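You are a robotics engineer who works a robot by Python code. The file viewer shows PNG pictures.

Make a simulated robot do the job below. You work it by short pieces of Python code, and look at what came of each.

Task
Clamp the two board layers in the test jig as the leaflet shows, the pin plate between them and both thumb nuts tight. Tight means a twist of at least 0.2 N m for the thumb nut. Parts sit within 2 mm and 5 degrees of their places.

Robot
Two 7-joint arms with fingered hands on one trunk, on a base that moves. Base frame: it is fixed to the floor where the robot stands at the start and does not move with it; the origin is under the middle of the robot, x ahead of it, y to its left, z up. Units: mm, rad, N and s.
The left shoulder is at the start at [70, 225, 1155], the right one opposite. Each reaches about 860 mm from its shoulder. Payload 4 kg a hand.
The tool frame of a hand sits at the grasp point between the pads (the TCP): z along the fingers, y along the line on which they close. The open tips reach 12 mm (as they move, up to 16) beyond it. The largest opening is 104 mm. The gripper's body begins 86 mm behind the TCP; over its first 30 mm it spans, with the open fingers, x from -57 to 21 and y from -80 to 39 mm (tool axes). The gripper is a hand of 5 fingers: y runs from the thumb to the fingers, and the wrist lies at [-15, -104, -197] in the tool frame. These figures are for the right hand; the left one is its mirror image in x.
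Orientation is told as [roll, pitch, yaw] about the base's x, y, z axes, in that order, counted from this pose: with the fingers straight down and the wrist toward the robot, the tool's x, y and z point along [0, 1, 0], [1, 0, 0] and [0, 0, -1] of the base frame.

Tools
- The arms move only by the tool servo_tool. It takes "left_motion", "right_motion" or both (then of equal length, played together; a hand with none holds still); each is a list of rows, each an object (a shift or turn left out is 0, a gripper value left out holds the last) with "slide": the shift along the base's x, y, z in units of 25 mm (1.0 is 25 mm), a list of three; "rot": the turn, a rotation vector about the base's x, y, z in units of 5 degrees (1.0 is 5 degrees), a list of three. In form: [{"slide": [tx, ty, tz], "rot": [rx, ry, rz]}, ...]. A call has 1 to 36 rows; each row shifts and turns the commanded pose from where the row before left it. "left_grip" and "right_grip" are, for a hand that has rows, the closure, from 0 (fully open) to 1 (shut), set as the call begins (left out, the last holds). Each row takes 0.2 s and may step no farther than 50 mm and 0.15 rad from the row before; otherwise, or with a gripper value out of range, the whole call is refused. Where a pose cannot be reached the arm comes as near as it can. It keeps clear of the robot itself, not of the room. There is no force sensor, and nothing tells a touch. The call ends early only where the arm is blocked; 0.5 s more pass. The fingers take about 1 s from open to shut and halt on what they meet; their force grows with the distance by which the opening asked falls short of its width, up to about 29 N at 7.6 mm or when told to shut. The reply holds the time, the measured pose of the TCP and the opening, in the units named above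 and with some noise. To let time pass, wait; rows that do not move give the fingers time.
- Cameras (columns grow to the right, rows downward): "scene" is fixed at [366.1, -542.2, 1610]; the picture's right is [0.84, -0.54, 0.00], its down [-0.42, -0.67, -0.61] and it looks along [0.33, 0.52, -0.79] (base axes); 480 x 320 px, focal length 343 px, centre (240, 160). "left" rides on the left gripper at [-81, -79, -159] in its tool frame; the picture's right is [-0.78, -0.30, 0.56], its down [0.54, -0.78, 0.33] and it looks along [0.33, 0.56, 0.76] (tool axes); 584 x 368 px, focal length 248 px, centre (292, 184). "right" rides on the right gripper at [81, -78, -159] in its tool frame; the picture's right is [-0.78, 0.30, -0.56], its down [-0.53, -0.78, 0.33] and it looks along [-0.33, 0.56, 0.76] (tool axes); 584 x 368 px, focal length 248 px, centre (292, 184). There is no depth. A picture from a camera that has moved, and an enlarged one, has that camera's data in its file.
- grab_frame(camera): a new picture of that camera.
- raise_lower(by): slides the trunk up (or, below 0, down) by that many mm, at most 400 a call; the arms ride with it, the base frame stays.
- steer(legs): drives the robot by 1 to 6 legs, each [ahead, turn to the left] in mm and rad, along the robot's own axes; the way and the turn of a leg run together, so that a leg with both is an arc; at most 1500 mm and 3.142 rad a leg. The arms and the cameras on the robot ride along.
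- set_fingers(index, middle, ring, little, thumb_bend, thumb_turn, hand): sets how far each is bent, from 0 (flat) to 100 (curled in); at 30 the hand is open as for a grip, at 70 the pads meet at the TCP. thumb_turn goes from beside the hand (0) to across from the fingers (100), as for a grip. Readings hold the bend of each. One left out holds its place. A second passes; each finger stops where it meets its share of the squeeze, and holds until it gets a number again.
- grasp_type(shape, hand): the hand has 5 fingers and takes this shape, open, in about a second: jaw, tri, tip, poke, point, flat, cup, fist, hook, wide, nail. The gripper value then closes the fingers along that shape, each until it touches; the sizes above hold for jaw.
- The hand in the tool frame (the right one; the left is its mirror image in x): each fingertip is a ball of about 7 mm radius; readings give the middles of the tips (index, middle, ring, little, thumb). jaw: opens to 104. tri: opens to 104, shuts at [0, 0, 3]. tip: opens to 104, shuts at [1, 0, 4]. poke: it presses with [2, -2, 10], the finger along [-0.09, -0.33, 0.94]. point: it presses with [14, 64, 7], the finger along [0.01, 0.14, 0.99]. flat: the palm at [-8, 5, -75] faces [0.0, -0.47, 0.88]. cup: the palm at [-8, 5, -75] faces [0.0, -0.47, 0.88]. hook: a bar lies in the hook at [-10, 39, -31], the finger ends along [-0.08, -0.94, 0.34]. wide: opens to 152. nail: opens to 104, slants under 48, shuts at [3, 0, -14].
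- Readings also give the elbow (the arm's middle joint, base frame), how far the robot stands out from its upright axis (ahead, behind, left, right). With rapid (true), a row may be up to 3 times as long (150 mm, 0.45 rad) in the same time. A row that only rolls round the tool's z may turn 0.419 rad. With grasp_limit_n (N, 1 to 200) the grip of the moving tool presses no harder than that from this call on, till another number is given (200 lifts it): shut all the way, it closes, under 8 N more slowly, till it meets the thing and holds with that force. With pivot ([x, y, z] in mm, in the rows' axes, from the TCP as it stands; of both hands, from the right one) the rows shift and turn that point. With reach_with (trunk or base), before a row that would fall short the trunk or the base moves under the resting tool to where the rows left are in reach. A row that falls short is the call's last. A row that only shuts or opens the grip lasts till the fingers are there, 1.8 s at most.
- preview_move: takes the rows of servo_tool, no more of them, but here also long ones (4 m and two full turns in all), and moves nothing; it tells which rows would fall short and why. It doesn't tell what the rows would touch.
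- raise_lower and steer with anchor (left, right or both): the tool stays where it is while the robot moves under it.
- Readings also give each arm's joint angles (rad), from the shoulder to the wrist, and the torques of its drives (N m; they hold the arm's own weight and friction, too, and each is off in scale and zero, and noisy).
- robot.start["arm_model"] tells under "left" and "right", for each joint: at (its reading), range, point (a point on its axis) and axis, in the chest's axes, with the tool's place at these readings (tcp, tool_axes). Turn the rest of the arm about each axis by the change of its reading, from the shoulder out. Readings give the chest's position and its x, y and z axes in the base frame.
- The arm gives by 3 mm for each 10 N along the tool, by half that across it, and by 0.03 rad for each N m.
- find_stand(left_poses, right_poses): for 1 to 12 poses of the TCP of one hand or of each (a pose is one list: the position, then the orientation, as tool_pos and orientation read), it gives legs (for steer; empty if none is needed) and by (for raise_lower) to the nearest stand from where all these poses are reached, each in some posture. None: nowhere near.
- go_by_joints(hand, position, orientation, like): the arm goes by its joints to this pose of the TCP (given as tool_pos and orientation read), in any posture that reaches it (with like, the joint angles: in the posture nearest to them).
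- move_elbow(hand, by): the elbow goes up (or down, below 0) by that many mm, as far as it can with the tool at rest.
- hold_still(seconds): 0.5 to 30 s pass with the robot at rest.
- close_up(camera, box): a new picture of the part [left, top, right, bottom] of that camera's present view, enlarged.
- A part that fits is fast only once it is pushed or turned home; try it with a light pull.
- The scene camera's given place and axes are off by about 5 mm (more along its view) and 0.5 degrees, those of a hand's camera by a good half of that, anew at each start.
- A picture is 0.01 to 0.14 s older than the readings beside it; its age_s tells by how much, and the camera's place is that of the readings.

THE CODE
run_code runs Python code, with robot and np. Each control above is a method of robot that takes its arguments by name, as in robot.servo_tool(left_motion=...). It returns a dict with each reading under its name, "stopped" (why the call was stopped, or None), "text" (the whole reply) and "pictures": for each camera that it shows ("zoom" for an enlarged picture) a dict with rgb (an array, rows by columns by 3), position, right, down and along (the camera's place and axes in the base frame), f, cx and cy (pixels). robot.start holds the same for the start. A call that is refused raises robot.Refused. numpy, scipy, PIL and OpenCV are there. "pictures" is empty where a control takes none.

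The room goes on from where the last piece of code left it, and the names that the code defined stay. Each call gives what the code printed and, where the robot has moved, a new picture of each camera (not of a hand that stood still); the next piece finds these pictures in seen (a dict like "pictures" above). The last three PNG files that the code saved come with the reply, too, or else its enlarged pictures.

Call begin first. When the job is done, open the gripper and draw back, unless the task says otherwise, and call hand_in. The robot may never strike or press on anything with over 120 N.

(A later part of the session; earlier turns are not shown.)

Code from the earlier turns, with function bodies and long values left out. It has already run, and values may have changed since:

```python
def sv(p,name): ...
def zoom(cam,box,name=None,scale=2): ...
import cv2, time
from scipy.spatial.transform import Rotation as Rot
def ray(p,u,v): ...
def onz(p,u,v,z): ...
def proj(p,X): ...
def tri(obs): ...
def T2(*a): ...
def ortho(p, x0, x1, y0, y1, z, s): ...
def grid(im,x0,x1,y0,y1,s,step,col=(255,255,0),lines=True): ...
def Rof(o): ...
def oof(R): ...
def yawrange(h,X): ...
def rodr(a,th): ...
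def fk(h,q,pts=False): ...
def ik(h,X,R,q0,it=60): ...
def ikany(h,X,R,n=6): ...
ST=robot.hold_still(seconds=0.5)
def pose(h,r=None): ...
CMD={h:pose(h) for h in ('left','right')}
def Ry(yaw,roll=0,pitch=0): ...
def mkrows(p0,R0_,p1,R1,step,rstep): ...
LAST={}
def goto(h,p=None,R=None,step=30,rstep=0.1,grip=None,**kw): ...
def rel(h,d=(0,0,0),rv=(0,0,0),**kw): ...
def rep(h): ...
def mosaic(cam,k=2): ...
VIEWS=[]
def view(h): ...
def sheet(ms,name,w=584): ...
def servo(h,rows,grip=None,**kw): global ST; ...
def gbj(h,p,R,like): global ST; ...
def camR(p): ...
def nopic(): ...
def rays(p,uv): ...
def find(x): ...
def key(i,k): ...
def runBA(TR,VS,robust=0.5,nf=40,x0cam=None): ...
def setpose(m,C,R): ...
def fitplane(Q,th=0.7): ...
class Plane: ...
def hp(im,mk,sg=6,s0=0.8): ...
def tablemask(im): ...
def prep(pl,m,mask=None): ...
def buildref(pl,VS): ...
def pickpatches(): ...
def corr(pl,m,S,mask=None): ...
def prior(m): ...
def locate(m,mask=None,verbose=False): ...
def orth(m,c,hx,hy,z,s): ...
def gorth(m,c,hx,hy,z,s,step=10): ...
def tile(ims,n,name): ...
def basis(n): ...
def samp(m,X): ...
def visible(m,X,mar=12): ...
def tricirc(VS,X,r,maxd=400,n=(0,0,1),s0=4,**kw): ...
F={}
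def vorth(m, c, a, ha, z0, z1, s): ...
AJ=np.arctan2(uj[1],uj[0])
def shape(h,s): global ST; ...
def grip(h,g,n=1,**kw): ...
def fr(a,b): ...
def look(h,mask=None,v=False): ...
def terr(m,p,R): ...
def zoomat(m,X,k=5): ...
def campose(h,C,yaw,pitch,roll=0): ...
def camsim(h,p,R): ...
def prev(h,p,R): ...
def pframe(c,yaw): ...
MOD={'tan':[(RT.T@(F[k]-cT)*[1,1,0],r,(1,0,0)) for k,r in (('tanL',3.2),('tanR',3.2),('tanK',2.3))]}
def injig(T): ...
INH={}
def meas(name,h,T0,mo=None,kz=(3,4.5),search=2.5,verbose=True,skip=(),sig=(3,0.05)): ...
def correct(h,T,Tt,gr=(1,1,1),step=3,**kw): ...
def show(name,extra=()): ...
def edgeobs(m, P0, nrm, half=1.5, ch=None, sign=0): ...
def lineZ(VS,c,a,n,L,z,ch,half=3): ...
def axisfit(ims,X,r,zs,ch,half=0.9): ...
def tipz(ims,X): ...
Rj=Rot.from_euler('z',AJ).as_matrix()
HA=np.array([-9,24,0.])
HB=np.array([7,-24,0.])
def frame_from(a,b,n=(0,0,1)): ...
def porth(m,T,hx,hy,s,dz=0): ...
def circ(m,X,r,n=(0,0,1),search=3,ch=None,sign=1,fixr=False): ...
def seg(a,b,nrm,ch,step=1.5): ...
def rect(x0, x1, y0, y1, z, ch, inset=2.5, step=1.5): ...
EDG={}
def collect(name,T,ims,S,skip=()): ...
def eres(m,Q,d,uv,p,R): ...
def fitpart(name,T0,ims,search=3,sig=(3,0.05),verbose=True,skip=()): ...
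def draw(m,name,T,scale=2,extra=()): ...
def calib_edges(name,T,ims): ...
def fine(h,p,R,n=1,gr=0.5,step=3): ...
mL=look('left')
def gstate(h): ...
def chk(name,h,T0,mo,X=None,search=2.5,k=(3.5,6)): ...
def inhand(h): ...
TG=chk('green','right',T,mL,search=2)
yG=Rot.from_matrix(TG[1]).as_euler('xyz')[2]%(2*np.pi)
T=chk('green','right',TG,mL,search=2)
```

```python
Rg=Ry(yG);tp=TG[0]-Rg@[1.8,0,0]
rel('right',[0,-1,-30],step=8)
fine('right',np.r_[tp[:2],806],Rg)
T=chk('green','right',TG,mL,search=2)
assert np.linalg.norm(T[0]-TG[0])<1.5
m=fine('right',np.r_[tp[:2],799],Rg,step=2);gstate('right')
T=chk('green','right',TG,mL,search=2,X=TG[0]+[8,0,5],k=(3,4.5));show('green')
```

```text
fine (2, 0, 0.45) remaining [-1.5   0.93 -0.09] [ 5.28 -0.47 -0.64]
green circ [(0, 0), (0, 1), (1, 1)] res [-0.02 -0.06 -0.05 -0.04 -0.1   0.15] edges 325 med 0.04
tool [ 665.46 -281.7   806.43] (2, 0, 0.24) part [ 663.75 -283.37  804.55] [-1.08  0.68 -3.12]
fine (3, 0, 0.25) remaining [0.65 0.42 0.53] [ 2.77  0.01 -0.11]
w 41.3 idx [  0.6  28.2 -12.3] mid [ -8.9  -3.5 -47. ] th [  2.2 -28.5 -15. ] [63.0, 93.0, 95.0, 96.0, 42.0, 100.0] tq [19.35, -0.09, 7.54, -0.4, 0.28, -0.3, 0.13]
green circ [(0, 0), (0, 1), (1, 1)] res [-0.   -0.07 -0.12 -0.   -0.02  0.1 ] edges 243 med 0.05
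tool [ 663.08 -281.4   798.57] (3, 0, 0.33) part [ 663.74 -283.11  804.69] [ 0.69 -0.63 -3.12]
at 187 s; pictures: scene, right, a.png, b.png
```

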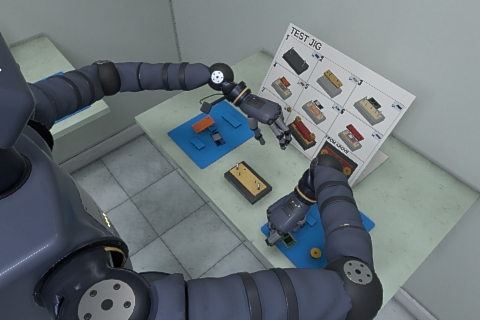

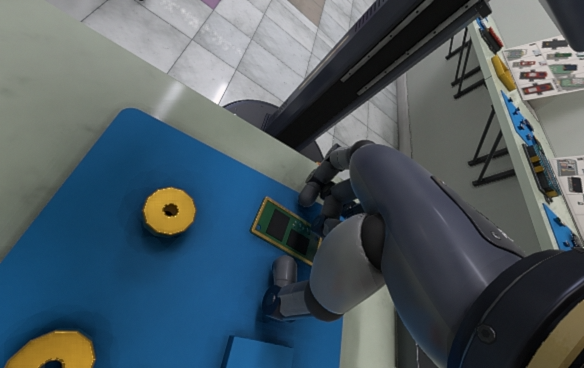

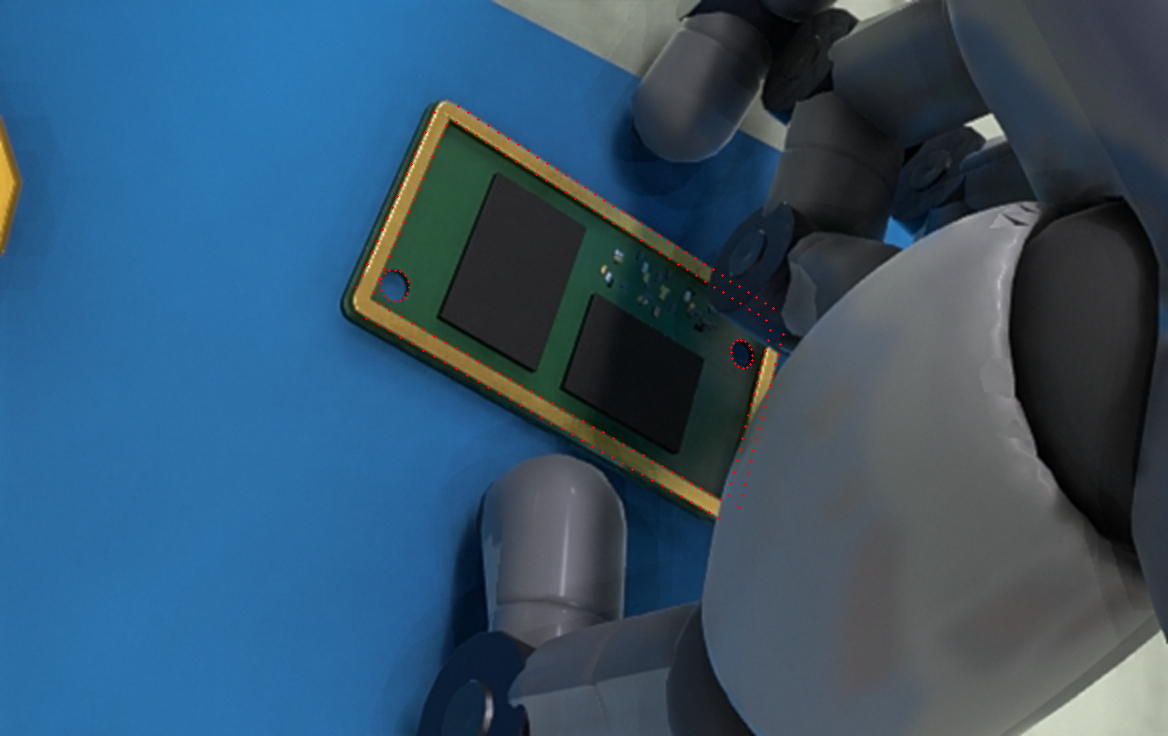

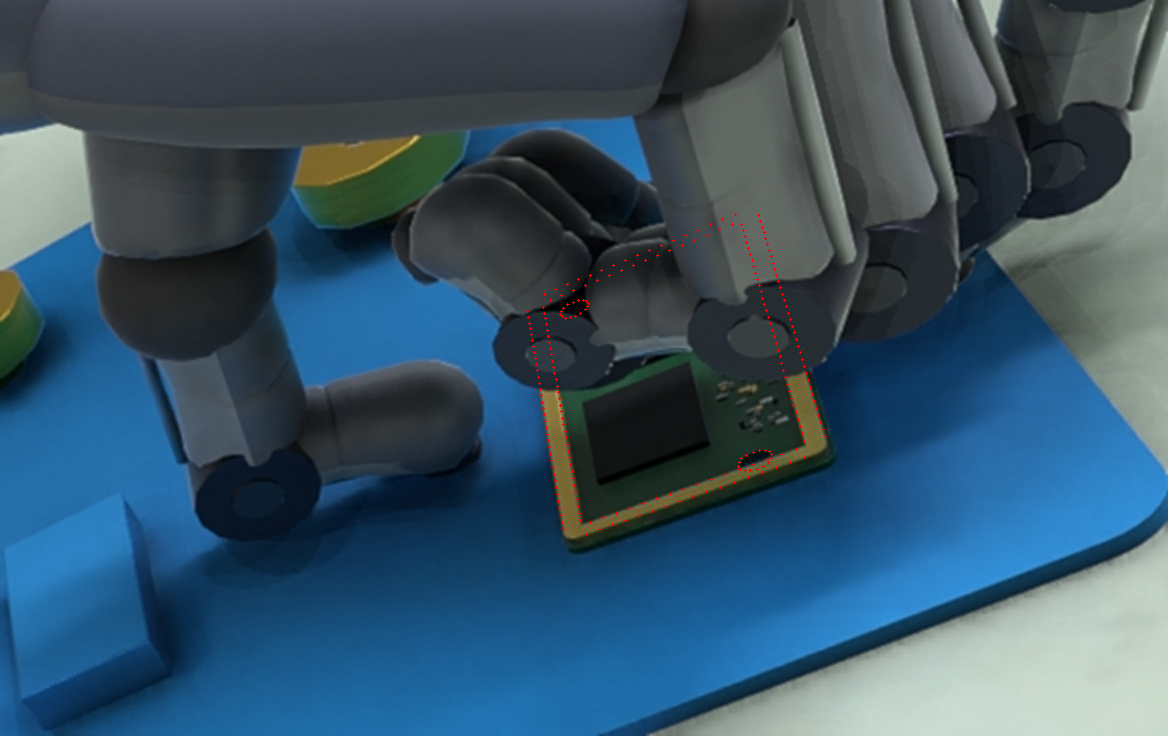

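```python
rel('right',[0.3,0,-3.8],step=1.3);gstate('right')
grip('right',1.0,grasp_limit_n=5);servo('right',[{'slide':[0,0,0]}]*6);gstate('right')
T=chk('green','right',TG,mL,search=2.5,k=(4,5))
rel('right',[0,0,6],step=1.5);gstate('right')
T=chk('green','right',(T[0]+[0,0,3],T[1]),mL,search=2.5,k=(4,5));print(INH['right'])
rel('right',[0,0,10],step=3);gstate('right')
T=chk('green','right',inhand('right'),mL,search=2.5,k=(4,5));print(INH['right'])
show('green')
```

```text
w 41.7 idx [  1.2  27.8 -13.7] mid [ -8.9  -3.5 -47. ] th [  2.2 -28.5 -15. ] [64.0, 93.0, 95.0, 96.0, 42.0, 100.0] tq [17.17, -0.35, 6.52, -0.27, 0.13, 0.0, 0.13]
w 25.6 idx [  2.8  19.3 -13.7] mid [ -8.6  -4.6 -54.9] th [  2.1 -21.6 -15.8] [71.0, 98.0, 100.0, 100.0, 50.0, 100.0] tq [18.27, 0.85, 6.5, -0.61, 0.01, -0.09, 0.11]
green circ [(0, 0), (1, 1)] res [-0.   -0.07  0.    0.03] edges 222 med 0.08
tool [ 662.8 -280.6  796.2] (3, 0, 0.14) part [ 662.78 -283.24  804.58] [ 1.18 -2.5  -3.13]
w 24.6 idx [  3.2  19.1 -13.8] mid [ -8.8  -3.4 -56.6] th [  2.1 -21.6 -15.8] [71.0, 100.0, 100.0, 100.0, 50.0, 100.0] tq [19.86, 0.95, 7.86, -0.14, 0.34, -0.37, 0.2]
green circ [(0, 0)] res [ 0.   -0.11] edges 194 med 0.07
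tool [ 663.22 -281.06  800.4 ] (2, 0, 1.46) part [ 663.71 -284.    808.67] [-27.07  21.11  -3.13]
(array([ 2.97, -0.44, -8.26]), array([[-0.  ,  1.  ,  0.03],
       [ 1.  ,  0.  ,  0.02],
       [ 0.02,  0.03, -1.  ]]))
w 24.7 idx [  3.2  19.1 -13.8] mid [ -8.8  -3.4 -56.6] th [  2.1 -21.6 -15.8] [71.0, 100.0, 100.0, 100.0, 50.0, 100.0] tq [20.15, 0.87, 8.01, -0.39, 0.35, -0.37, 0.15]
green circ [(0, 0), (0, 1)] res [ 0.01 -0.06 -0.14  0.27] edges 212 med 0.07
tool [ 662.67 -280.75  810.92] (2, 0, 1.71) part [ 662.99 -283.53  818.92] [-32.32  10.15  -3.13]
(array([ 2.81, -0.27, -7.99]), array([[-0.  ,  1.  ,  0.04],
       [ 1.  ,  0.  ,  0.01],
       [ 0.01,  0.04, -1.  ]]))
at 192 s; pictures: scene, right, a.png, b.png
```

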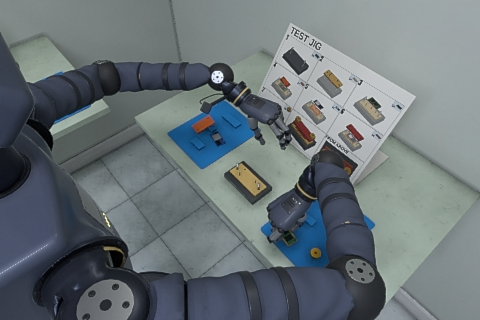

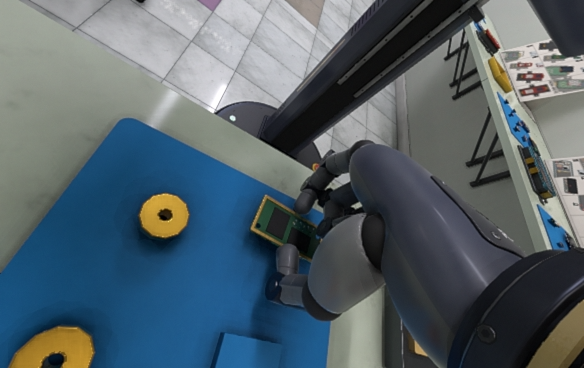

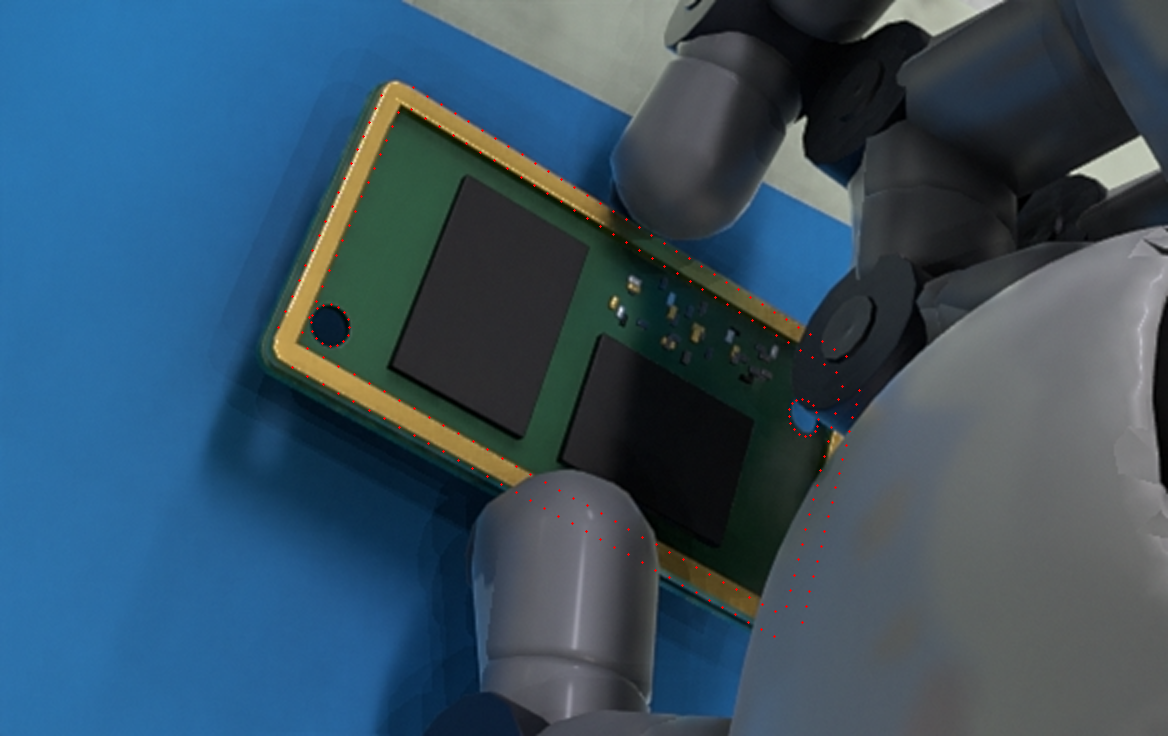

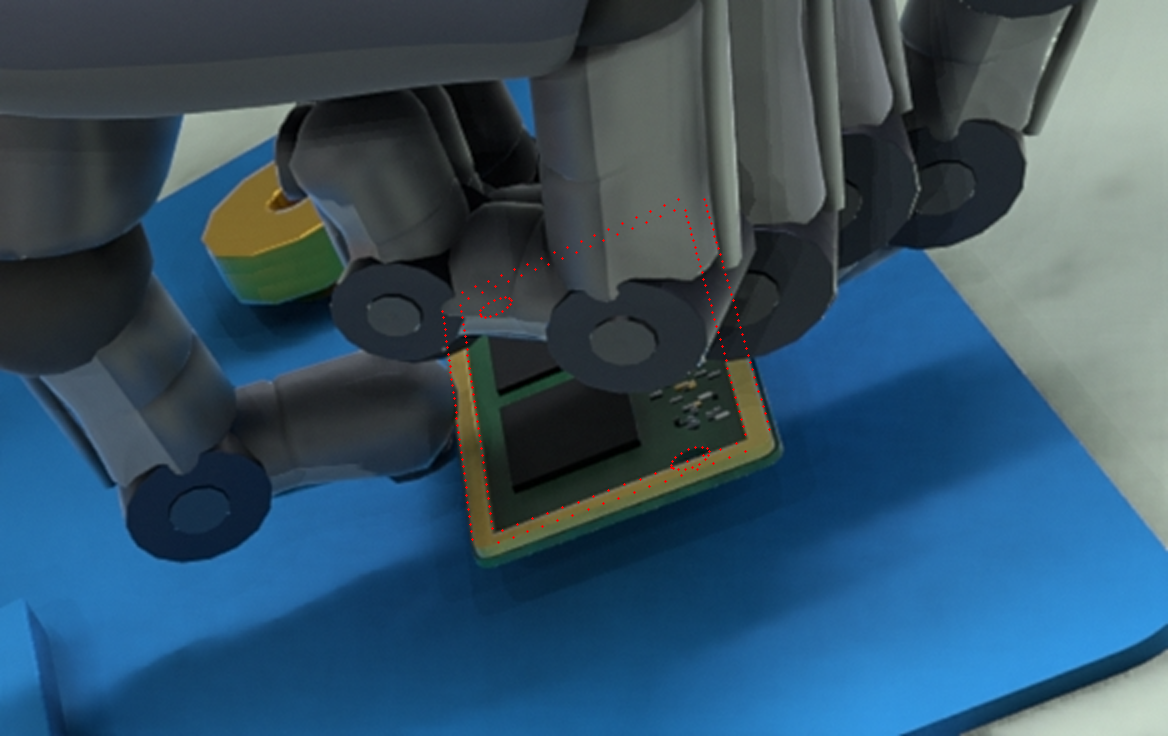

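```python
p,R=campose('left',[625,125,1020],-1.05,-0.35);print(p,proj(camsim('left',p,R),np.array([F['pL'],F['pR']])).ravel())
goto('left',p,R);rep('left');OBS_L=(p,R)
rel('right',[0,0,16],step=4)
p0=CMD['right'][0].copy()
goto('right',p0,Ry(1.65),rstep=0.06);gstate('right')
goto('right',p0,Ry(AJ),rstep=0.06);gstate('right');rep('right')
mL=look('left',v=True)
T=chk('green','right',inhand('right'),mL,search=2.5,k=(4,6));print(INH['right']);show('green')
```

```text
[760.95  56.66 899.15] [450.31 136.01 433.97  79.45]
left pos [759.   57.2 899.8] ori [0.0, -0.347, -1.054] err [-1.95  0.54  0.65] [ 2.61  1.49 -4.  ] w 59.8 q [ 1.06  0.81 -1.1   1.48  1.91 -0.84 -0.87]
w 24.7 idx [  3.2  19.1 -13.8] mid [ -8.8  -3.4 -56.6] th [  2.1 -21.6 -15.8] [71.0, 100.0, 100.0, 100.0, 50.0, 100.0] tq [15.32, 1.21, 8.43, -0.02, 0.18, 0.23, 0.19]
w 24.7 idx [  3.2  19.1 -13.8] mid [ -8.8  -3.4 -56.6] th [  2.1 -21.6 -15.8] [71.0, 100.0, 100.0, 100.0, 50.0, 100.0] tq [12.71, 1.88, 8.04, 0.93, -0.59, 0.05, 0.18]
right pos [ 661.7 -281.   826.5] ori [-0.001, -0.001, 0.146] err [-1.11  3.4   2.  ] [-0.84 -1.14 -2.75] w 24.7 q [ 1.23  0.99 -1.67  2.25  0.53 -1.27  1.46]
loc left (83, 68, 0.13) corr [-0.29  0.02 -0.7   0.05 -0.36 -0.28]
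green circ [(0, 0), (0, 1), (1, 0)] res [ 0.04 -0.01  0.28 -0.14 -0.08  0.52] edges 285 med 0.06
tool [ 662.03 -281.61  827.76] (28, 10, 0.13) part [ 661.59 -279.02  835.33] [-93.49   7.76   0.15]
(array([ 2.63, -0.03, -7.56]), array([[-0.  ,  1.  ,  0.09],
       [ 1.  , -0.  ,  0.01],
       [ 0.01,  0.09, -1.  ]]))
at 207 s; pictures: scene, right, left, a.png, b.png
```

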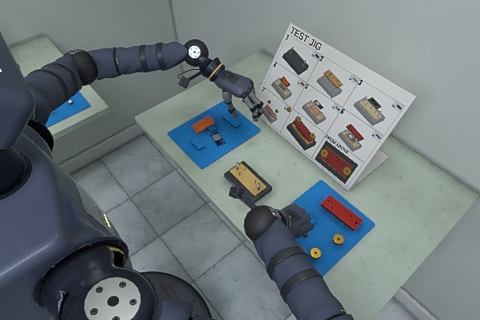

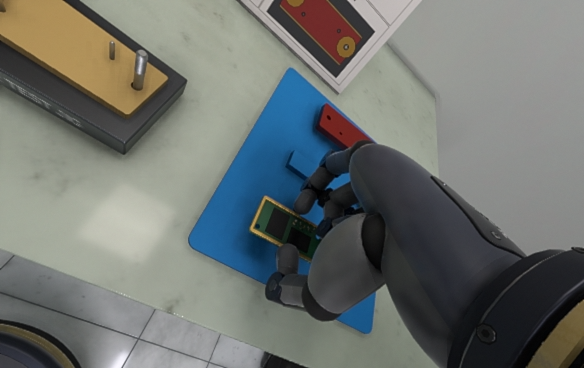

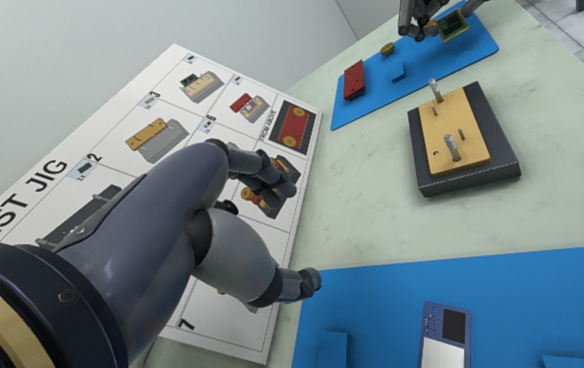

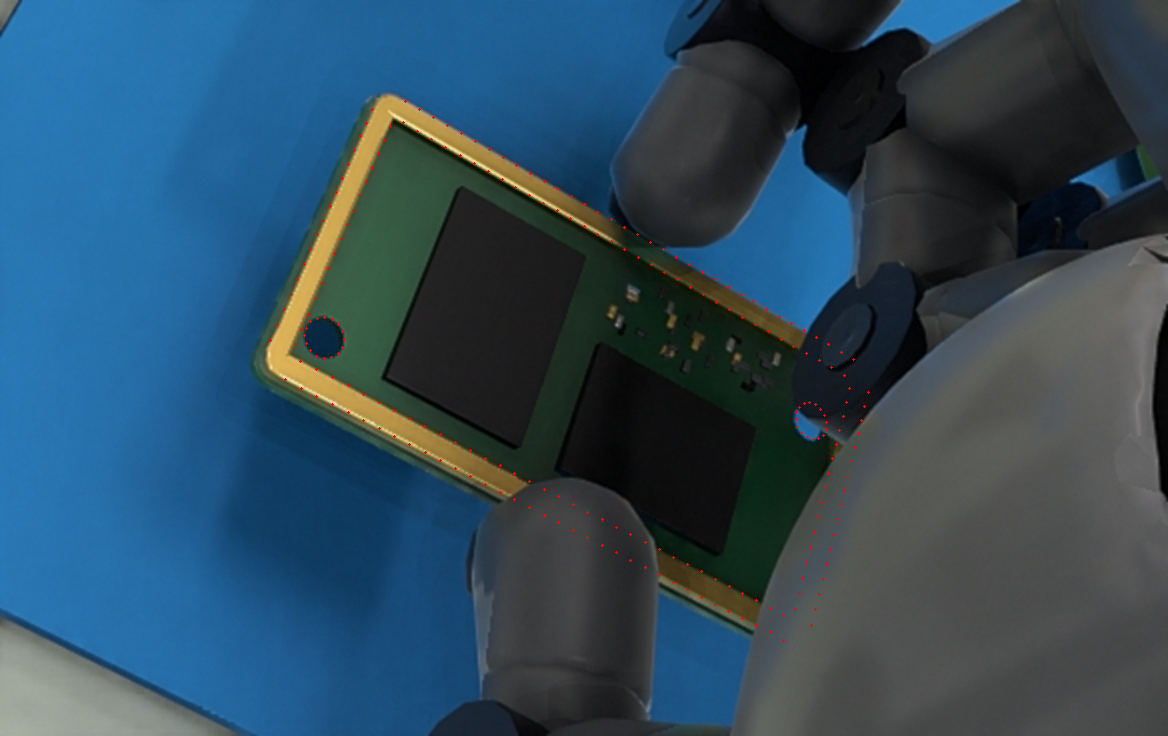

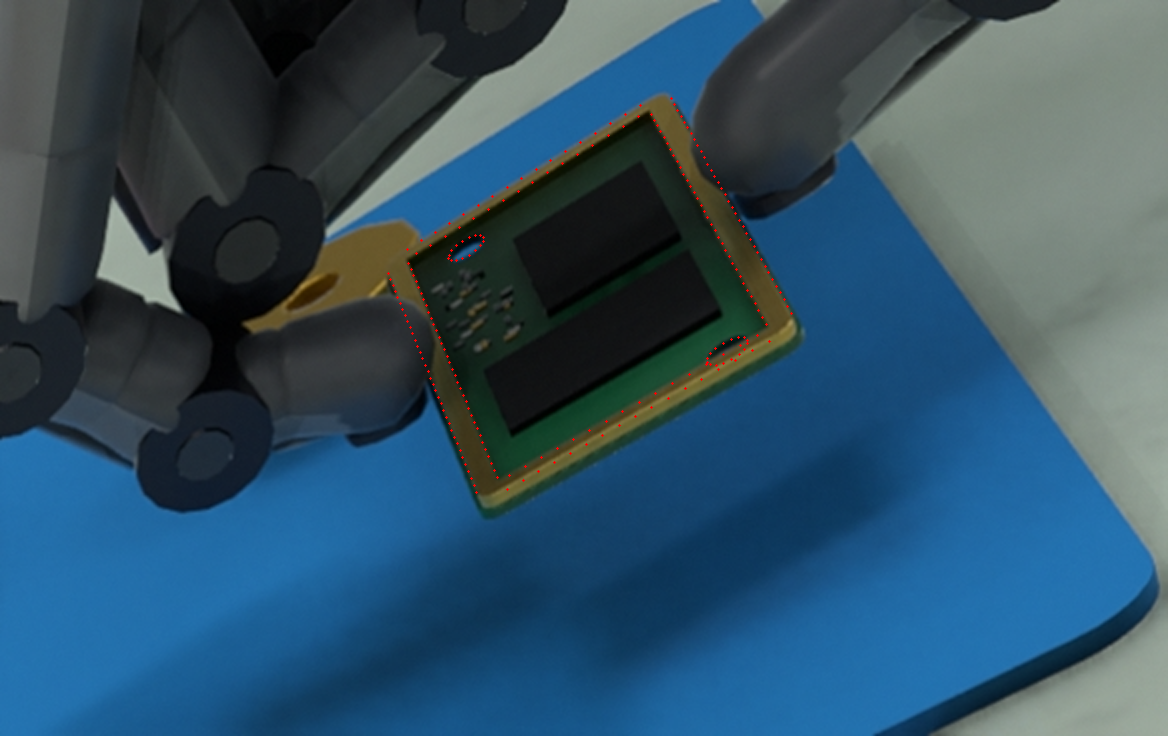

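```python
def seg(a,b,nrm,ch,step=1.5,zt='same'):
    a,b=np.array(a,float),np.array(b,float);n=int(np.linalg.norm(b-a)/step)+1
    return (a+np.linspace(0,1,n)[:,None]*(b-a),np.array(nrm,float),ch,zt)
def rect(x0,x1,y0,y1,z,ch,inset=2.5,step=1.5,zt='same',flip=1):
    # ch rises along the normal; zt = height used when the wall faces the camera (None: skip)
    f=flip
    return [seg([x1,y0+inset,z],[x1,y1-inset,z],[f,0,0],ch,step,zt),seg([x0,y0+inset,z],[x0,y1-inset,z],[-f,0,0],ch,step,zt),seg([x0+inset,y1,z],[x1-inset,y1,z],[0,f,0],ch,step,zt),seg([x0+inset,y0,z],[x1-inset,y0,z],[0,-f,0],ch,step,zt)]
def edgesfor(name,T,m):
    out=[]
    for k,(Q,nr,ch,zt) in enumerate(EDG.get(name,[])):
        d=T[0]+T[1]@Q.mean(0)-m['position'];facing=d@(T[1]@nr)/np.linalg.norm(d)<0
        if facing and zt!='same':
            if zt is None: continue
            Q=Q.copy();Q[:,2]=zt
        out.append((k,Q,nr,ch))
    return out
def collect(name,T,ims,S,skip=()):
    co=[];eo=[]
    for ii,m in enumerate(ims):
        for k,(q,r,ch) in enumerate(MOD[name]):
            X=T[0]+T[1]@q
            if (ii,k) in skip or not visible(m,X,10): continue
            c=circ(m,X,r,n=T[1][:,2],search=S,ch=ch)
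            if c and c['res']<0.05 and abs(c['r']-r)<0.17 and c['w']>0.15: co.append((m,q,c['uv'],ii,k,c))
        for k,Q,nr,ch in edgesfor(name,T,m):
            X=T[0]+Q@T[1].T;ok=np.array([visible(m,x,8) for x in X])
            if ok.sum()<3: continue
            X=X[ok];N_=np.tile(T[1]@nr,(len(X),1));t_,w=edgeobs(m,X,N_,max(S,0.6),ch)
            good=(w>0.4*np.percentile(w,75))&(w>0.25)
            if good.sum()<3: continue
            eo.append((m,Q[ok][good],np.cross(nr,[0,0,1.]),proj(m,(X+t_[:,None]*N_)[good]),ii,k,t_[good]))
    return co,eo
def draw(m,name,T,scale=2,extra=()):
    im=cv2.resize(np.asarray(m['rgb']).astype(np.uint8),None,fx=scale,fy=scale,interpolation=cv2.INTER_CUBIC)
    th=np.linspace(0,2*np.pi,16,endpoint=False)
    if name:
      Q=np.vstack([q+r*np.c_[np.cos(th),np.sin(th),0*th] for q,r,ch in MOD[name]]+[e[1] for e in edgesfor(name,T,m)])
      for uv in proj(m,T[0]+Q@T[1].T): cv2.circle(im,tuple(np.round(uv*scale-0.5).astype(int).tolist()),1,(255,0,0) if name in('green','blue') else (0,255,0),-1)
    for X in extra: cv2.drawMarker(im,tuple(np.round(proj(m,X)*scale-0.5).astype(int).tolist()),(255,0,255),cv2.MARKER_CROSS,10,1)
    return im
def calib_edges(name,T,ims):
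    co,eo=collect(name,T,ims,0.9);out={}
    for m,Q,d,uv,ii,k,t_ in eo:
        nr=T[1]@EDG[name][k][1];dd=T[0]+T[1]@Q.mean(0)-m['position']
        out.setdefault(k,[]).append(((dd@nr)/-(dd@T[1][:,2]),np.median(t_)))
    for k in sorted(out):
        v=np.array(sorted(out[k]));print(k,EDG[name][k][1][:2],' '.join('%.2f:%.2f'%tuple(x) for x in v))
    print([(o[3],o[4],round(float(o[5]['r']),2),(T[1].T@(o[5]['X']-T[0])-o[1])[:2].round(2).tolist()) for o in co])
CHG=(-1,2,-1)
EDG['green']=rect(-14.55,14.55,-28.55,28.55,1.4,(-1,0,0.6),zt=None)+rect(-12.45,12.45,-26.45,26.45,1.4,(-1,0,0.6),inset=1,zt=None,flip=-1)+rect(-10,10,4,18,1.0,(0,1,0),inset=1,step=1,zt=0)+rect(-10,3,-18,0,1.0,(0,1,0),inset=1,step=1,zt=0)
Tg0=pframe([668.7,-286.8,804.7],-2.99)
vs=[VIEWS[i] for i in (7,8,13,14,15,19,20,22)]
Tg0=fitpart('green',Tg0,vs,search=0.9,sig=(1,0.002));print(Tg0[0]);calib_edges('green',Tg0,vs)
ims=LAST['ims'];T=fitpart('green',T,ims,search=1.2);print(T[0],Rot.from_matrix(T[1]).as_euler('xyz')*1000);calib_edges('green',T,ims);LAST['T']=T;show('green')
```

```text
green circ [(0, 1), (2, 1), (3, 0), (3, 1), (6, 0), (6, 1), (7, 0)] res [-0.19  0.28  0.19  0.02 -0.04  0.    0.07  0.12  0.03  0.19  0.   -0.14  0.17  0.04] edges 1604 med 0.07
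[ 668.44 -286.66  804.67]
0 [1. 0.] 0.01:0.04
1 [-1.  0.] 0.10:0.09 0.13:0.06 0.16:0.03 0.17:0.08 0.18:0.05 0.28:0.03 0.38:0.03
2 [0. 1.] 0.17:-0.13 0.25:-0.07 0.38:0.05 0.41:0.07 0.93:-0.00
3 [ 0. -1.] 0.04:0.05 0.23:-0.10 0.39:-0.08
4 [-1.  0.] 0.00:-0.09 0.04:-0.04 0.07:-0.11 0.07:-0.14 0.08:-0.10 0.18:0.05 0.27:-0.02
6 [ 0. -1.] 0.04:-0.18 0.19:-0.16
7 [0. 1.] 0.07:-0.14 0.20:-0.09 0.21:-0.12 0.73:-0.00
8 [1. 0.] -0.28:-0.04 -0.19:-0.17 -0.09:-0.04 -0.08:-0.03 -0.08:-0.01 -0.05:-0.06 -0.01:-0.06
9 [-1.  0.] 0.08:0.04 0.11:0.00 0.15:-0.04 0.15:-0.04 0.17:-0.02 0.26:-0.09 0.36:-0.03
10 [0. 1.] -0.22:-0.02 -0.07:0.02 0.13:-0.08 0.22:-0.05 0.35:-0.04 0.37:-0.05 0.89:-0.03
11 [ 0. -1.] -0.84:-0.20 -0.31:-0.07 -0.30:-0.08 -0.17:-0.04 -0.08:0.04 0.12:-0.11 0.27:-0.09
12 [1. 0.] -0.31:-0.02 -0.21:-0.13 -0.12:-0.02 -0.11:-0.02 -0.10:-0.02 -0.07:-0.05 -0.04:-0.04
13 [-1.  0.] 0.08:0.01 0.11:-0.03 0.15:-0.05 0.15:-0.05 0.17:-0.07 0.26:-0.07 0.36:-0.05
14 [0. 1.] -0.28:-0.06 -0.13:-0.01 0.06:-0.09 0.16:-0.06 0.29:-0.04 0.30:-0.06 0.82:-0.12
15 [ 0. -1.] -0.76:-0.09 -0.23:-0.05 -0.23:-0.03 -0.10:-0.03 0.00:0.03 0.19:-0.09 0.35:-0.04
[(0, 1, 1.73, [0.04, 0.23]), (2, 1, 1.86, [0.03, -0.12]), (3, 0, 1.82, [-0.03, 0.01]), (3, 1, 1.89, [0.01, -0.12]), (6, 0, 1.86, [-0.04, -0.14]), (6, 1, 1.8, [0.04, 0.1]), (7, 0, 1.73, [0.05, -0.14])]
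green circ [(0, 0), (0, 1), (1, 0)] res [ 0.11 -0.1   0.29 -0.19 -0.1   0.09] edges 397 med 0.07
[ 661.58 -278.95  835.51] [-90.26  11.17 148.68]
0 [1. 0.] 0.59:-0.09
1 [-1.  0.] 0.16:-0.03
3 [ 0. -1.] 0.60:0.17 1.90:-0.01
4 [-1.  0.] 0.03:-0.03
5 [1. 0.] 0.42:-0.17
6 [ 0. -1.] 0.25:-0.19 1.65:-0.04
8 [1. 0.] -0.04:-0.01 0.56:-0.07
9 [-1.  0.] -0.43:0.01 0.13:-0.09
10 [0. 1.] -1.68:-0.16 -0.30:-0.01
11 [ 0. -1.] 0.39:-0.05 1.75:0.06
12 [1. 0.] -0.08:-0.04 0.52:-0.09
13 [-1.  0.] -0.43:-0.06 0.13:-0.07
14 [0. 1.] -1.76:-0.13 -0.41:-0.03
15 [ 0. -1.] 0.53:-0.08 1.85:0.12
[(0, 0, 1.85, [-0.14, 0.06]), (0, 1, 1.95, [-0.36, 0.28]), (1, 0, 1.67, [-0.07, -0.03])]
at 207 s; pictures: a.png, b.png
```

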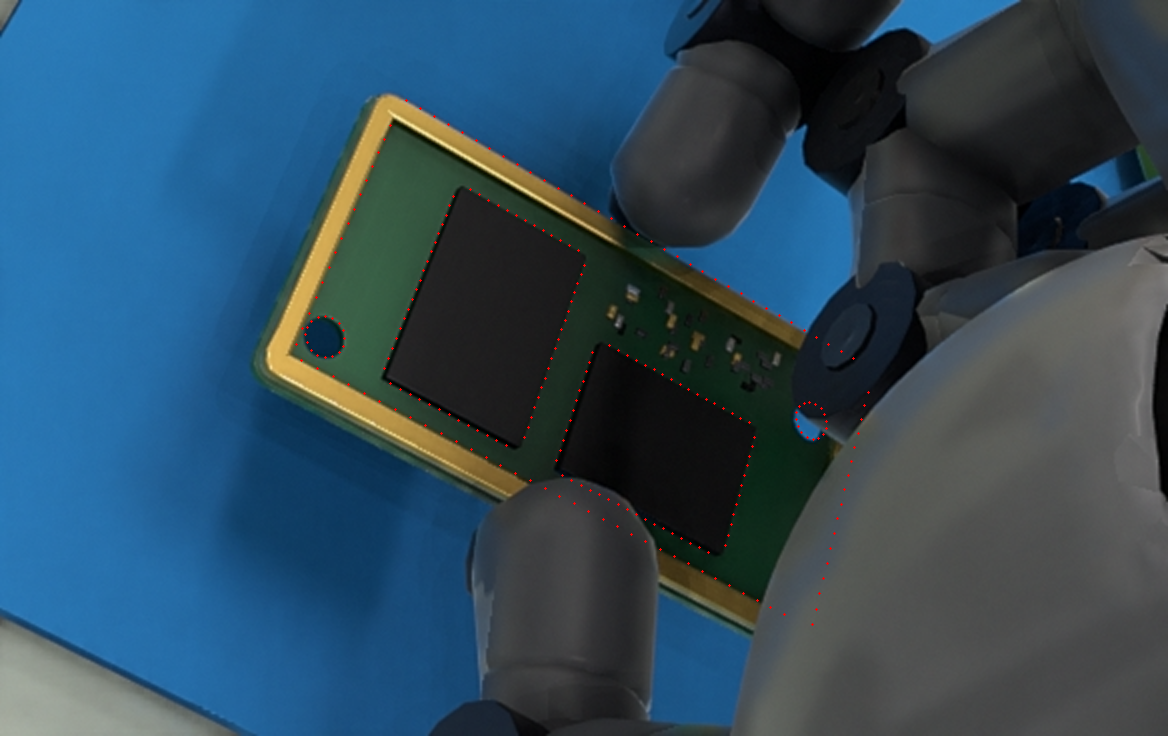

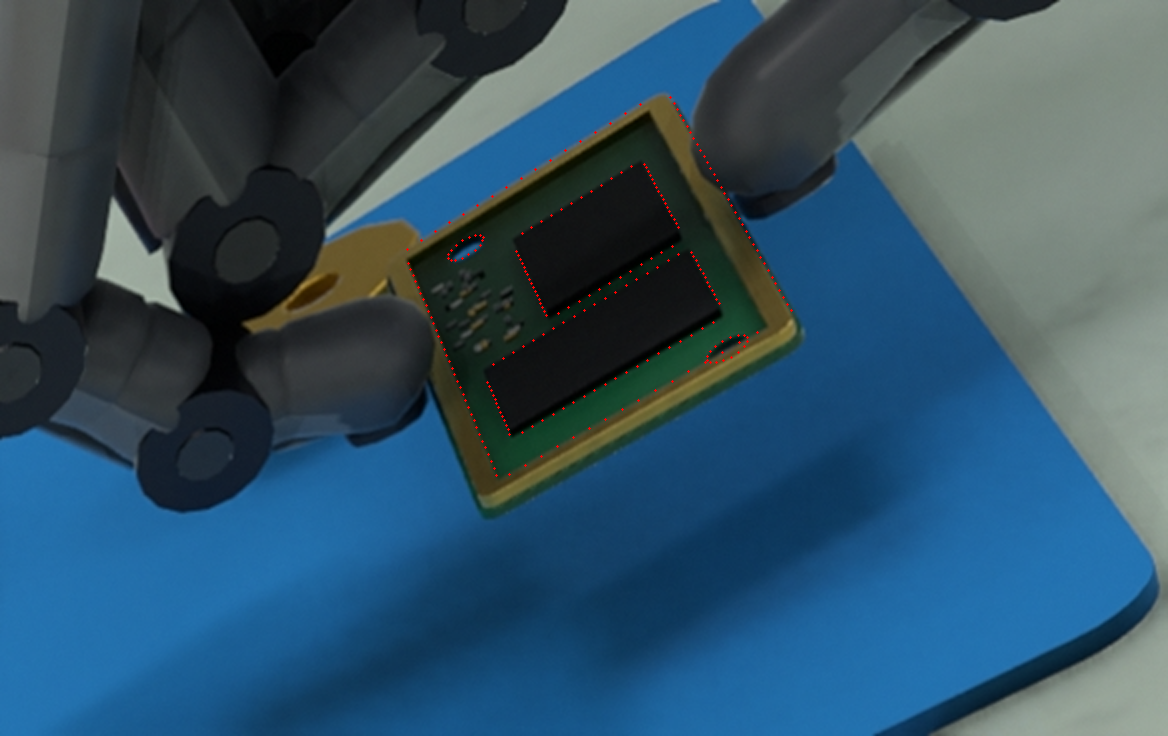

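```python
TD=frame_from(F['dL']*[1,1,0],F['dR']*[1,1,0]);AD=Rot.from_matrix(TD[1]).as_euler('xyz')[2];print(TD[0],AD)
def tgt(z): return (np.r_[TD[0][:2],z],TD[1])
def holes(T,dz=-1.2):
    a=T[0]+T[1]@(HA+[0,0,dz]);b=T[0]+T[1]@(HB+[0,0,dz])
    print('   holeL err',(Rj.T@(a-F['dL']))[:2],'z %.2f'%a[2],' holeR err',(Rj.T@(b-F['dR']))[:2],'z %.2f'%b[2],' tilt',Rot.from_matrix(Rj.T@T[1]).as_rotvec()*1000)
rel('right',[0,0,42],step=7)
goto('right',np.r_[TD[0][:2]+[0.4,-5.5],868],Ry(AJ),step=14);gstate('right')
T=chk('green','right',inhand('right'),mL,search=2.5,k=(4,6));holes(T)
correct('right',T,tgt(850),step=4,rstep=0.03)
T=chk('green','right',inhand('right'),mL,search=2.5,k=(4,6));holes(T);print(INH['right'])
show('green',[F['dL'],F['dR'],F['pL'],F['pR']])
```

```text
[670.5  -93.39   0.  ] 0.1435716663620453
w 24.7 idx [  3.2  19.1 -13.8] mid [ -8.8  -3.4 -56.6] th [  2.1 -21.6 -15.8] [71.0, 100.0, 100.0, 100.0, 50.0, 100.0] tq [17.26, -0.35, 8.93, 0.55, -0.64, 0.01, 0.17]
green circ [(0, 0)] res [ 0.   -0.08] edges 378 med 0.07
tool [671.53 -96.01 869.9 ] (33, 68, 0.07) part [670.73 -93.03 878.26] [-105.05   14.96    0.15]
   holeL err [0.18 0.02] z 874.68  holeR err [0.36 0.37] z 879.48  tilt [-105.02   15.08   -1.79]
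green circ [(0, 0), (1, 0), (1, 1)] res [ 0.01  0.   -0.1  -0.12 -0.04 -0.13] edges 386 med 0.06
tool [670.96 -94.58 841.96] (22, 59, 0.11) part [670.51 -92.69 849.74] [-5.73  1.3   0.15]
   holeL err [0.09 0.65] z 848.41  holeR err [0.15 0.72] z 848.67  tilt [-5.73  1.31 -3.59]
(array([ 2.72, -0.08, -7.55]), array([[-0.  ,  0.99,  0.11],
       [ 1.  , -0.  ,  0.01],
       [ 0.01,  0.11, -0.99]]))
at 214 s; pictures: scene, right, a.png, b.png
```

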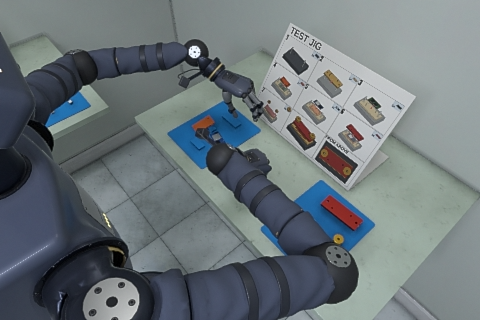

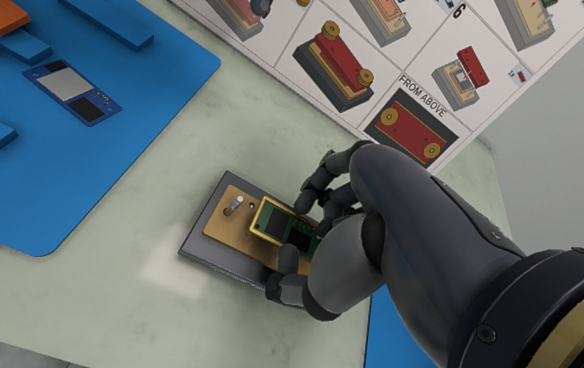

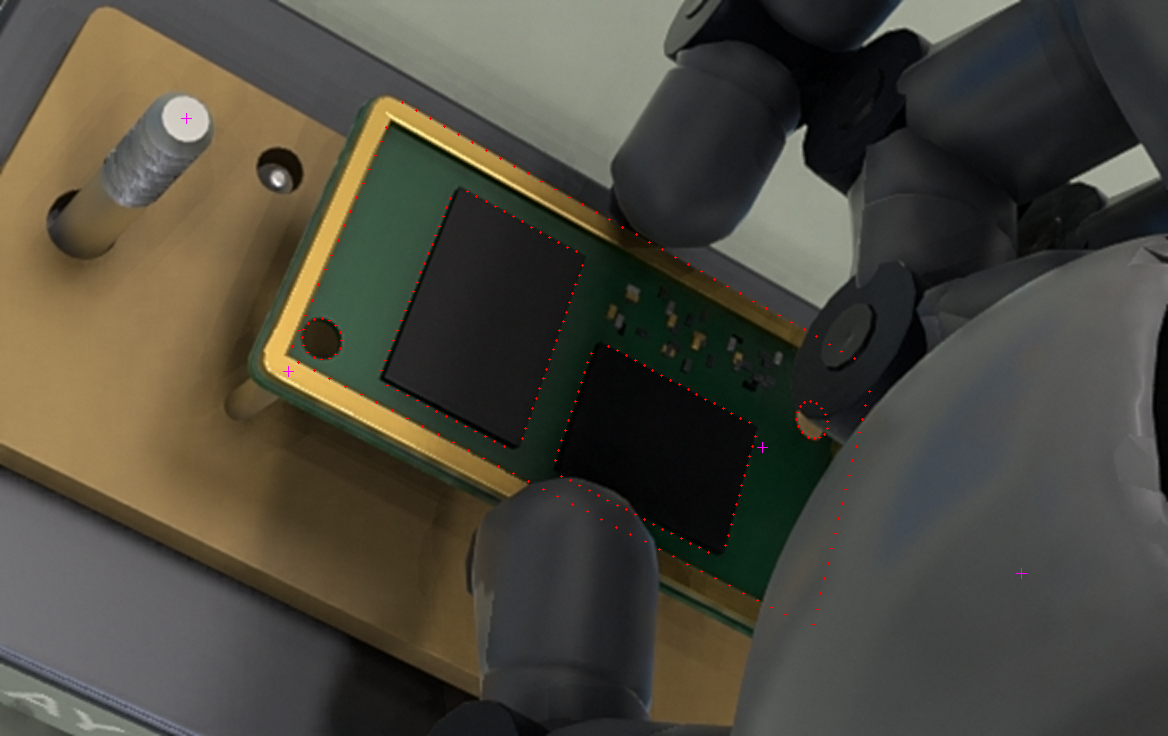

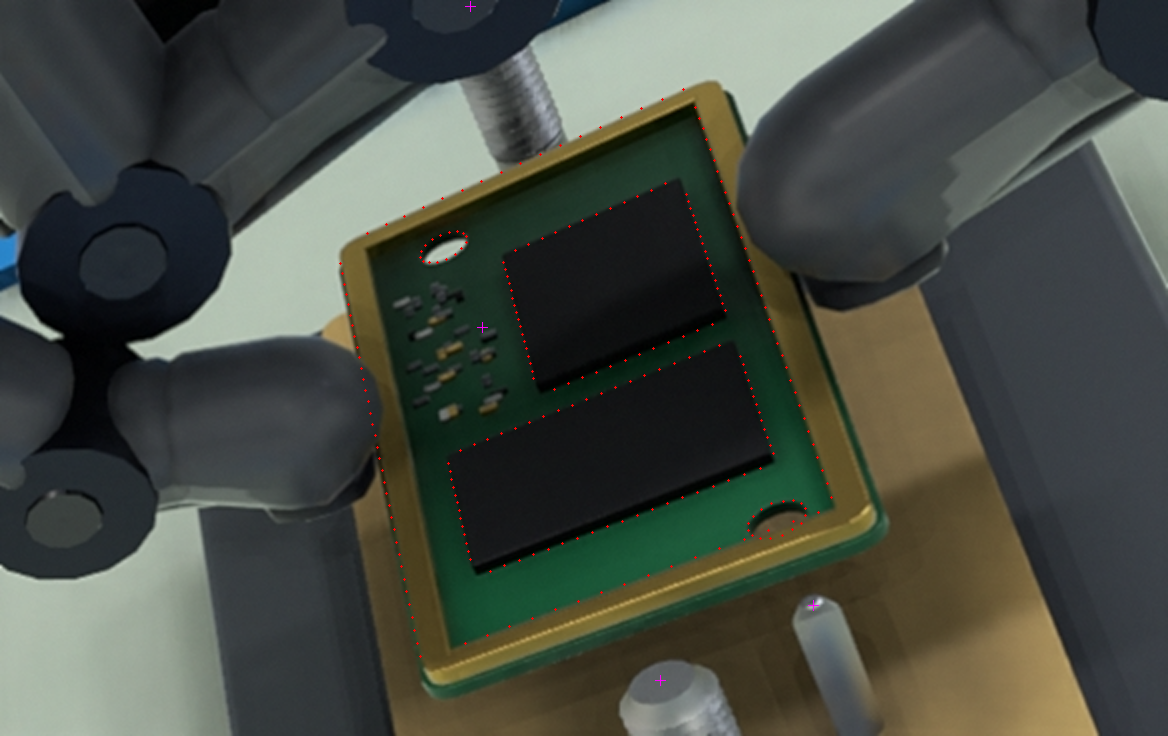

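```python
def stepto(name,h,T,z,mo,gr=(0.7,0.5,0.7),k=(4,6),step=1.5,dz=-1.2,search=1.5,g=1.0):
    Tt=tgt(z);Tt=(np.r_[T[0][:2]+g*(Tt[0][:2]-T[0][:2]),z],Tt[1])
    correct(h,T,Tt,gr=gr,step=step,rstep=0.03)
    T=chk(name,h,inhand(h),mo,search=search,k=k);holes(T,dz);return T
def inhand(h):
    m=look(h);q,Rq=INH[h];LAST['fresh']=(h,m,ST['clock']);return (m['T'][0]+m['T'][1]@q,m['T'][1]@Rq)
def chk(name,h,T0,mo,X=None,search=2.5,k=(3.5,6)):
    fr_=LAST.pop('fresh',None);m=fr_[1] if fr_ and fr_[0]==h and fr_[2]==ST['clock'] else look(h)
    X=T0[0] if X is None else X
    ims=[zoomat(m,X,k[0])]+([zoomat(mo,X,k[1])] if mo is not None else [])
    T=fitpart(name,T0,ims,search=search,verbose=False);print('tool',m['T'][0],m['loc'],'part',T[0],'yaw %.3f'%Rot.from_matrix(T[1]).as_euler('xyz')[2],LAST['q'])
    INH[h]=(m['T'][1].T@(T[0]-m['T'][0]),m['T'][1].T@T[1]);LAST['ims']=ims;LAST['T']=T
    return T
mL=look('left')
for z in (846,844,842.6):
    T=stepto('green','right',T,z,mL,g=0.8)
show('green',[F['dL'],F['dR'],F['pL'],F['pR']])
```

```text
tool [670.42 -94.81 837.27] (22, 59, 0.1) part [669.83 -92.91 845.42] yaw 0.145 circ [(0, 0), (1, 0)] res [ 0.06 -0.06 -0.   -0.08] edges 416 med 0.06
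   holeL err [-0.61  0.54] z 844.18  holeR err [-0.56  0.61] z 844.24  tilt [-0.31 -2.85 -3.85]
tool [670.42 -94.78 837.43] (21, 60, 0.1) part [669.94 -92.95 845.39] yaw 0.145 circ [(0, 0), (1, 0)] res [ 0.08 -0.06 -0.02 -0.09] edges 418 med 0.06
   holeL err [-0.51  0.49] z 844.12  holeR err [-0.45  0.56] z 844.24  tilt [-1.02 -4.61 -3.66]
tool [670.77 -95.72 833.98] (22, 57, 0.09) part [670.32 -93.89 841.96] yaw 0.137 circ [(0, 0), (1, 0)] res [-0.    0.01 -0.03 -0.06] edges 385 med 0.05
   holeL err [-0.08 -0.44] z 840.74  holeR err [-0.41 -0.49] z 840.79  tilt [ -0.91  -0.36 -11.83]
at 216 s; pictures: scene, right, a.png, b.png
```

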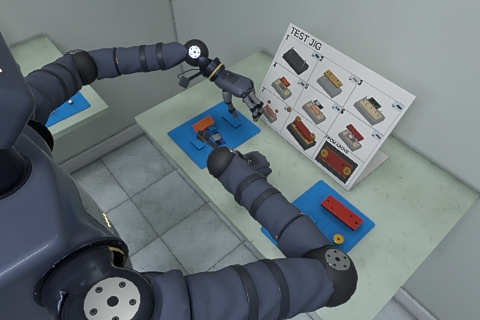

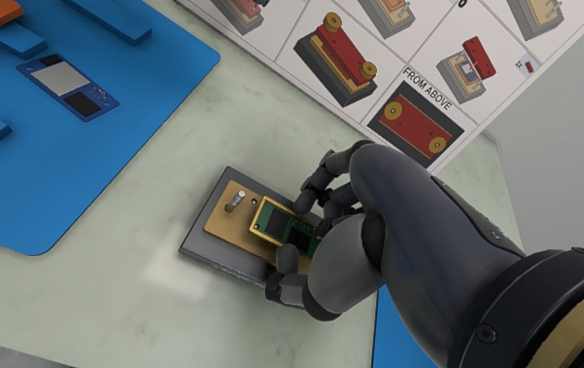

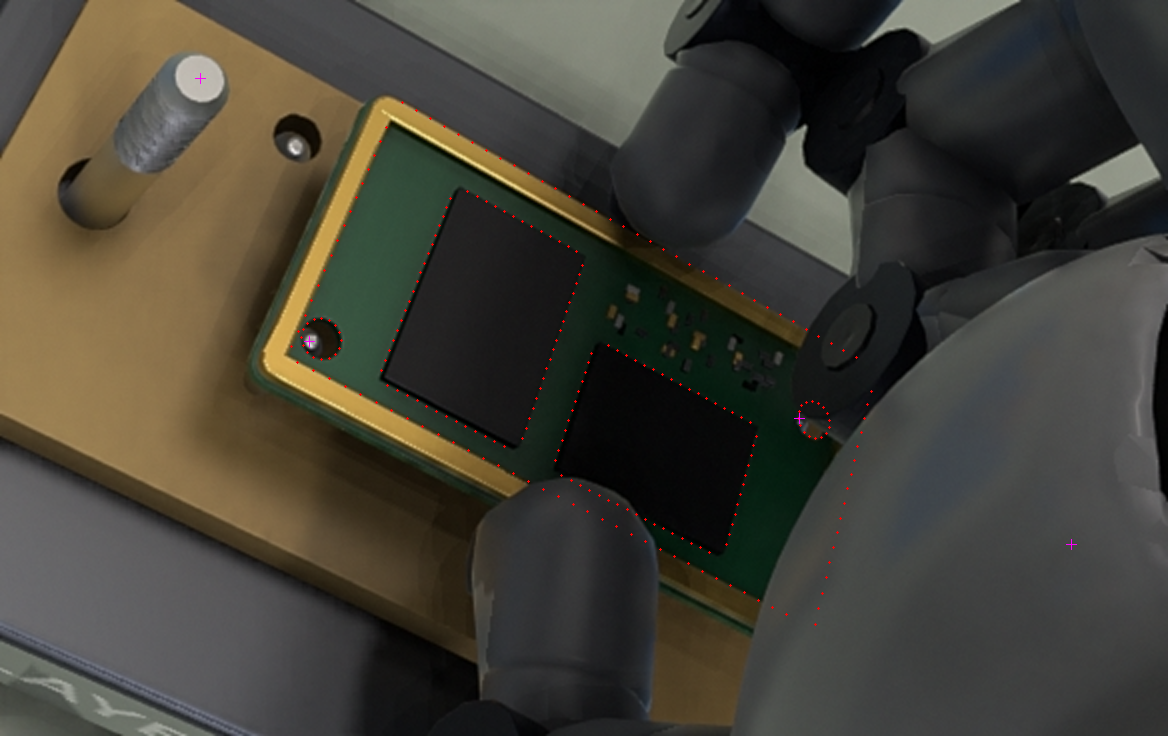

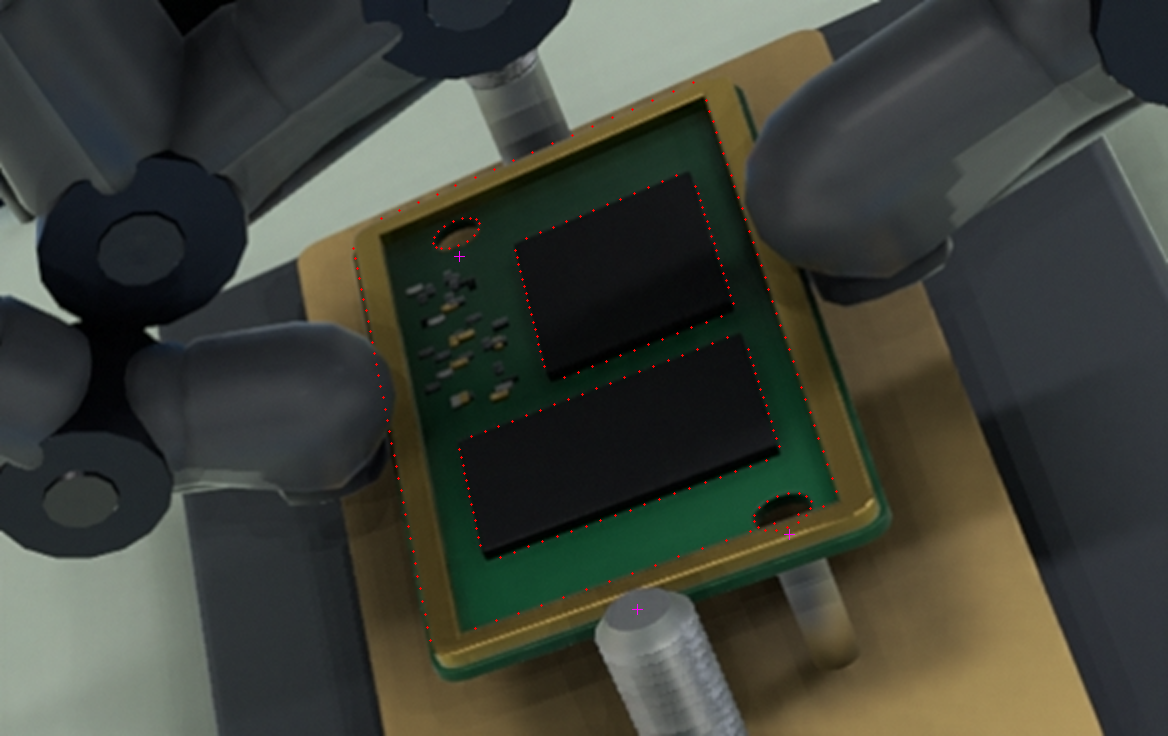

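```python
for z in (839.5,836.5):
    T=stepto('green','right',T,z,mL,g=0.7,step=1,gr=(0.3,0.3,0.5))
    if abs(Rot.from_matrix(Rj.T@T[1]).as_rotvec()[0])>0.05: break
show('green',[F['dL'],F['dR'],F['pL'],F['pR']])
```

```text
tool [671.83 -95.74 832.09] (24, 57, 0.1) part [671.43 -93.93 840.07] yaw 0.142 circ [(0, 0), (1, 0)] res [ 0.1  -0.05  0.01 -0.1 ] edges 396 med 0.05
   holeL err [ 0.88 -0.67] z 839.32  holeR err [ 0.8  -0.63] z 838.42  tilt [18.38  0.56 -6.52]
tool [671.16 -95.68 827.58] (23, 57, 0.12) part [670.65 -93.72 835.67] yaw 0.140 circ [(0, 0)] res [ 0.07 -0.01] edges 390 med 0.06
   holeL err [ 0.18 -0.36] z 834.16  holeR err [ 0.01 -0.35] z 834.78  tilt [-13.07   0.17  -8.33]
at 218 s; pictures: scene, right, a.png, b.png
```

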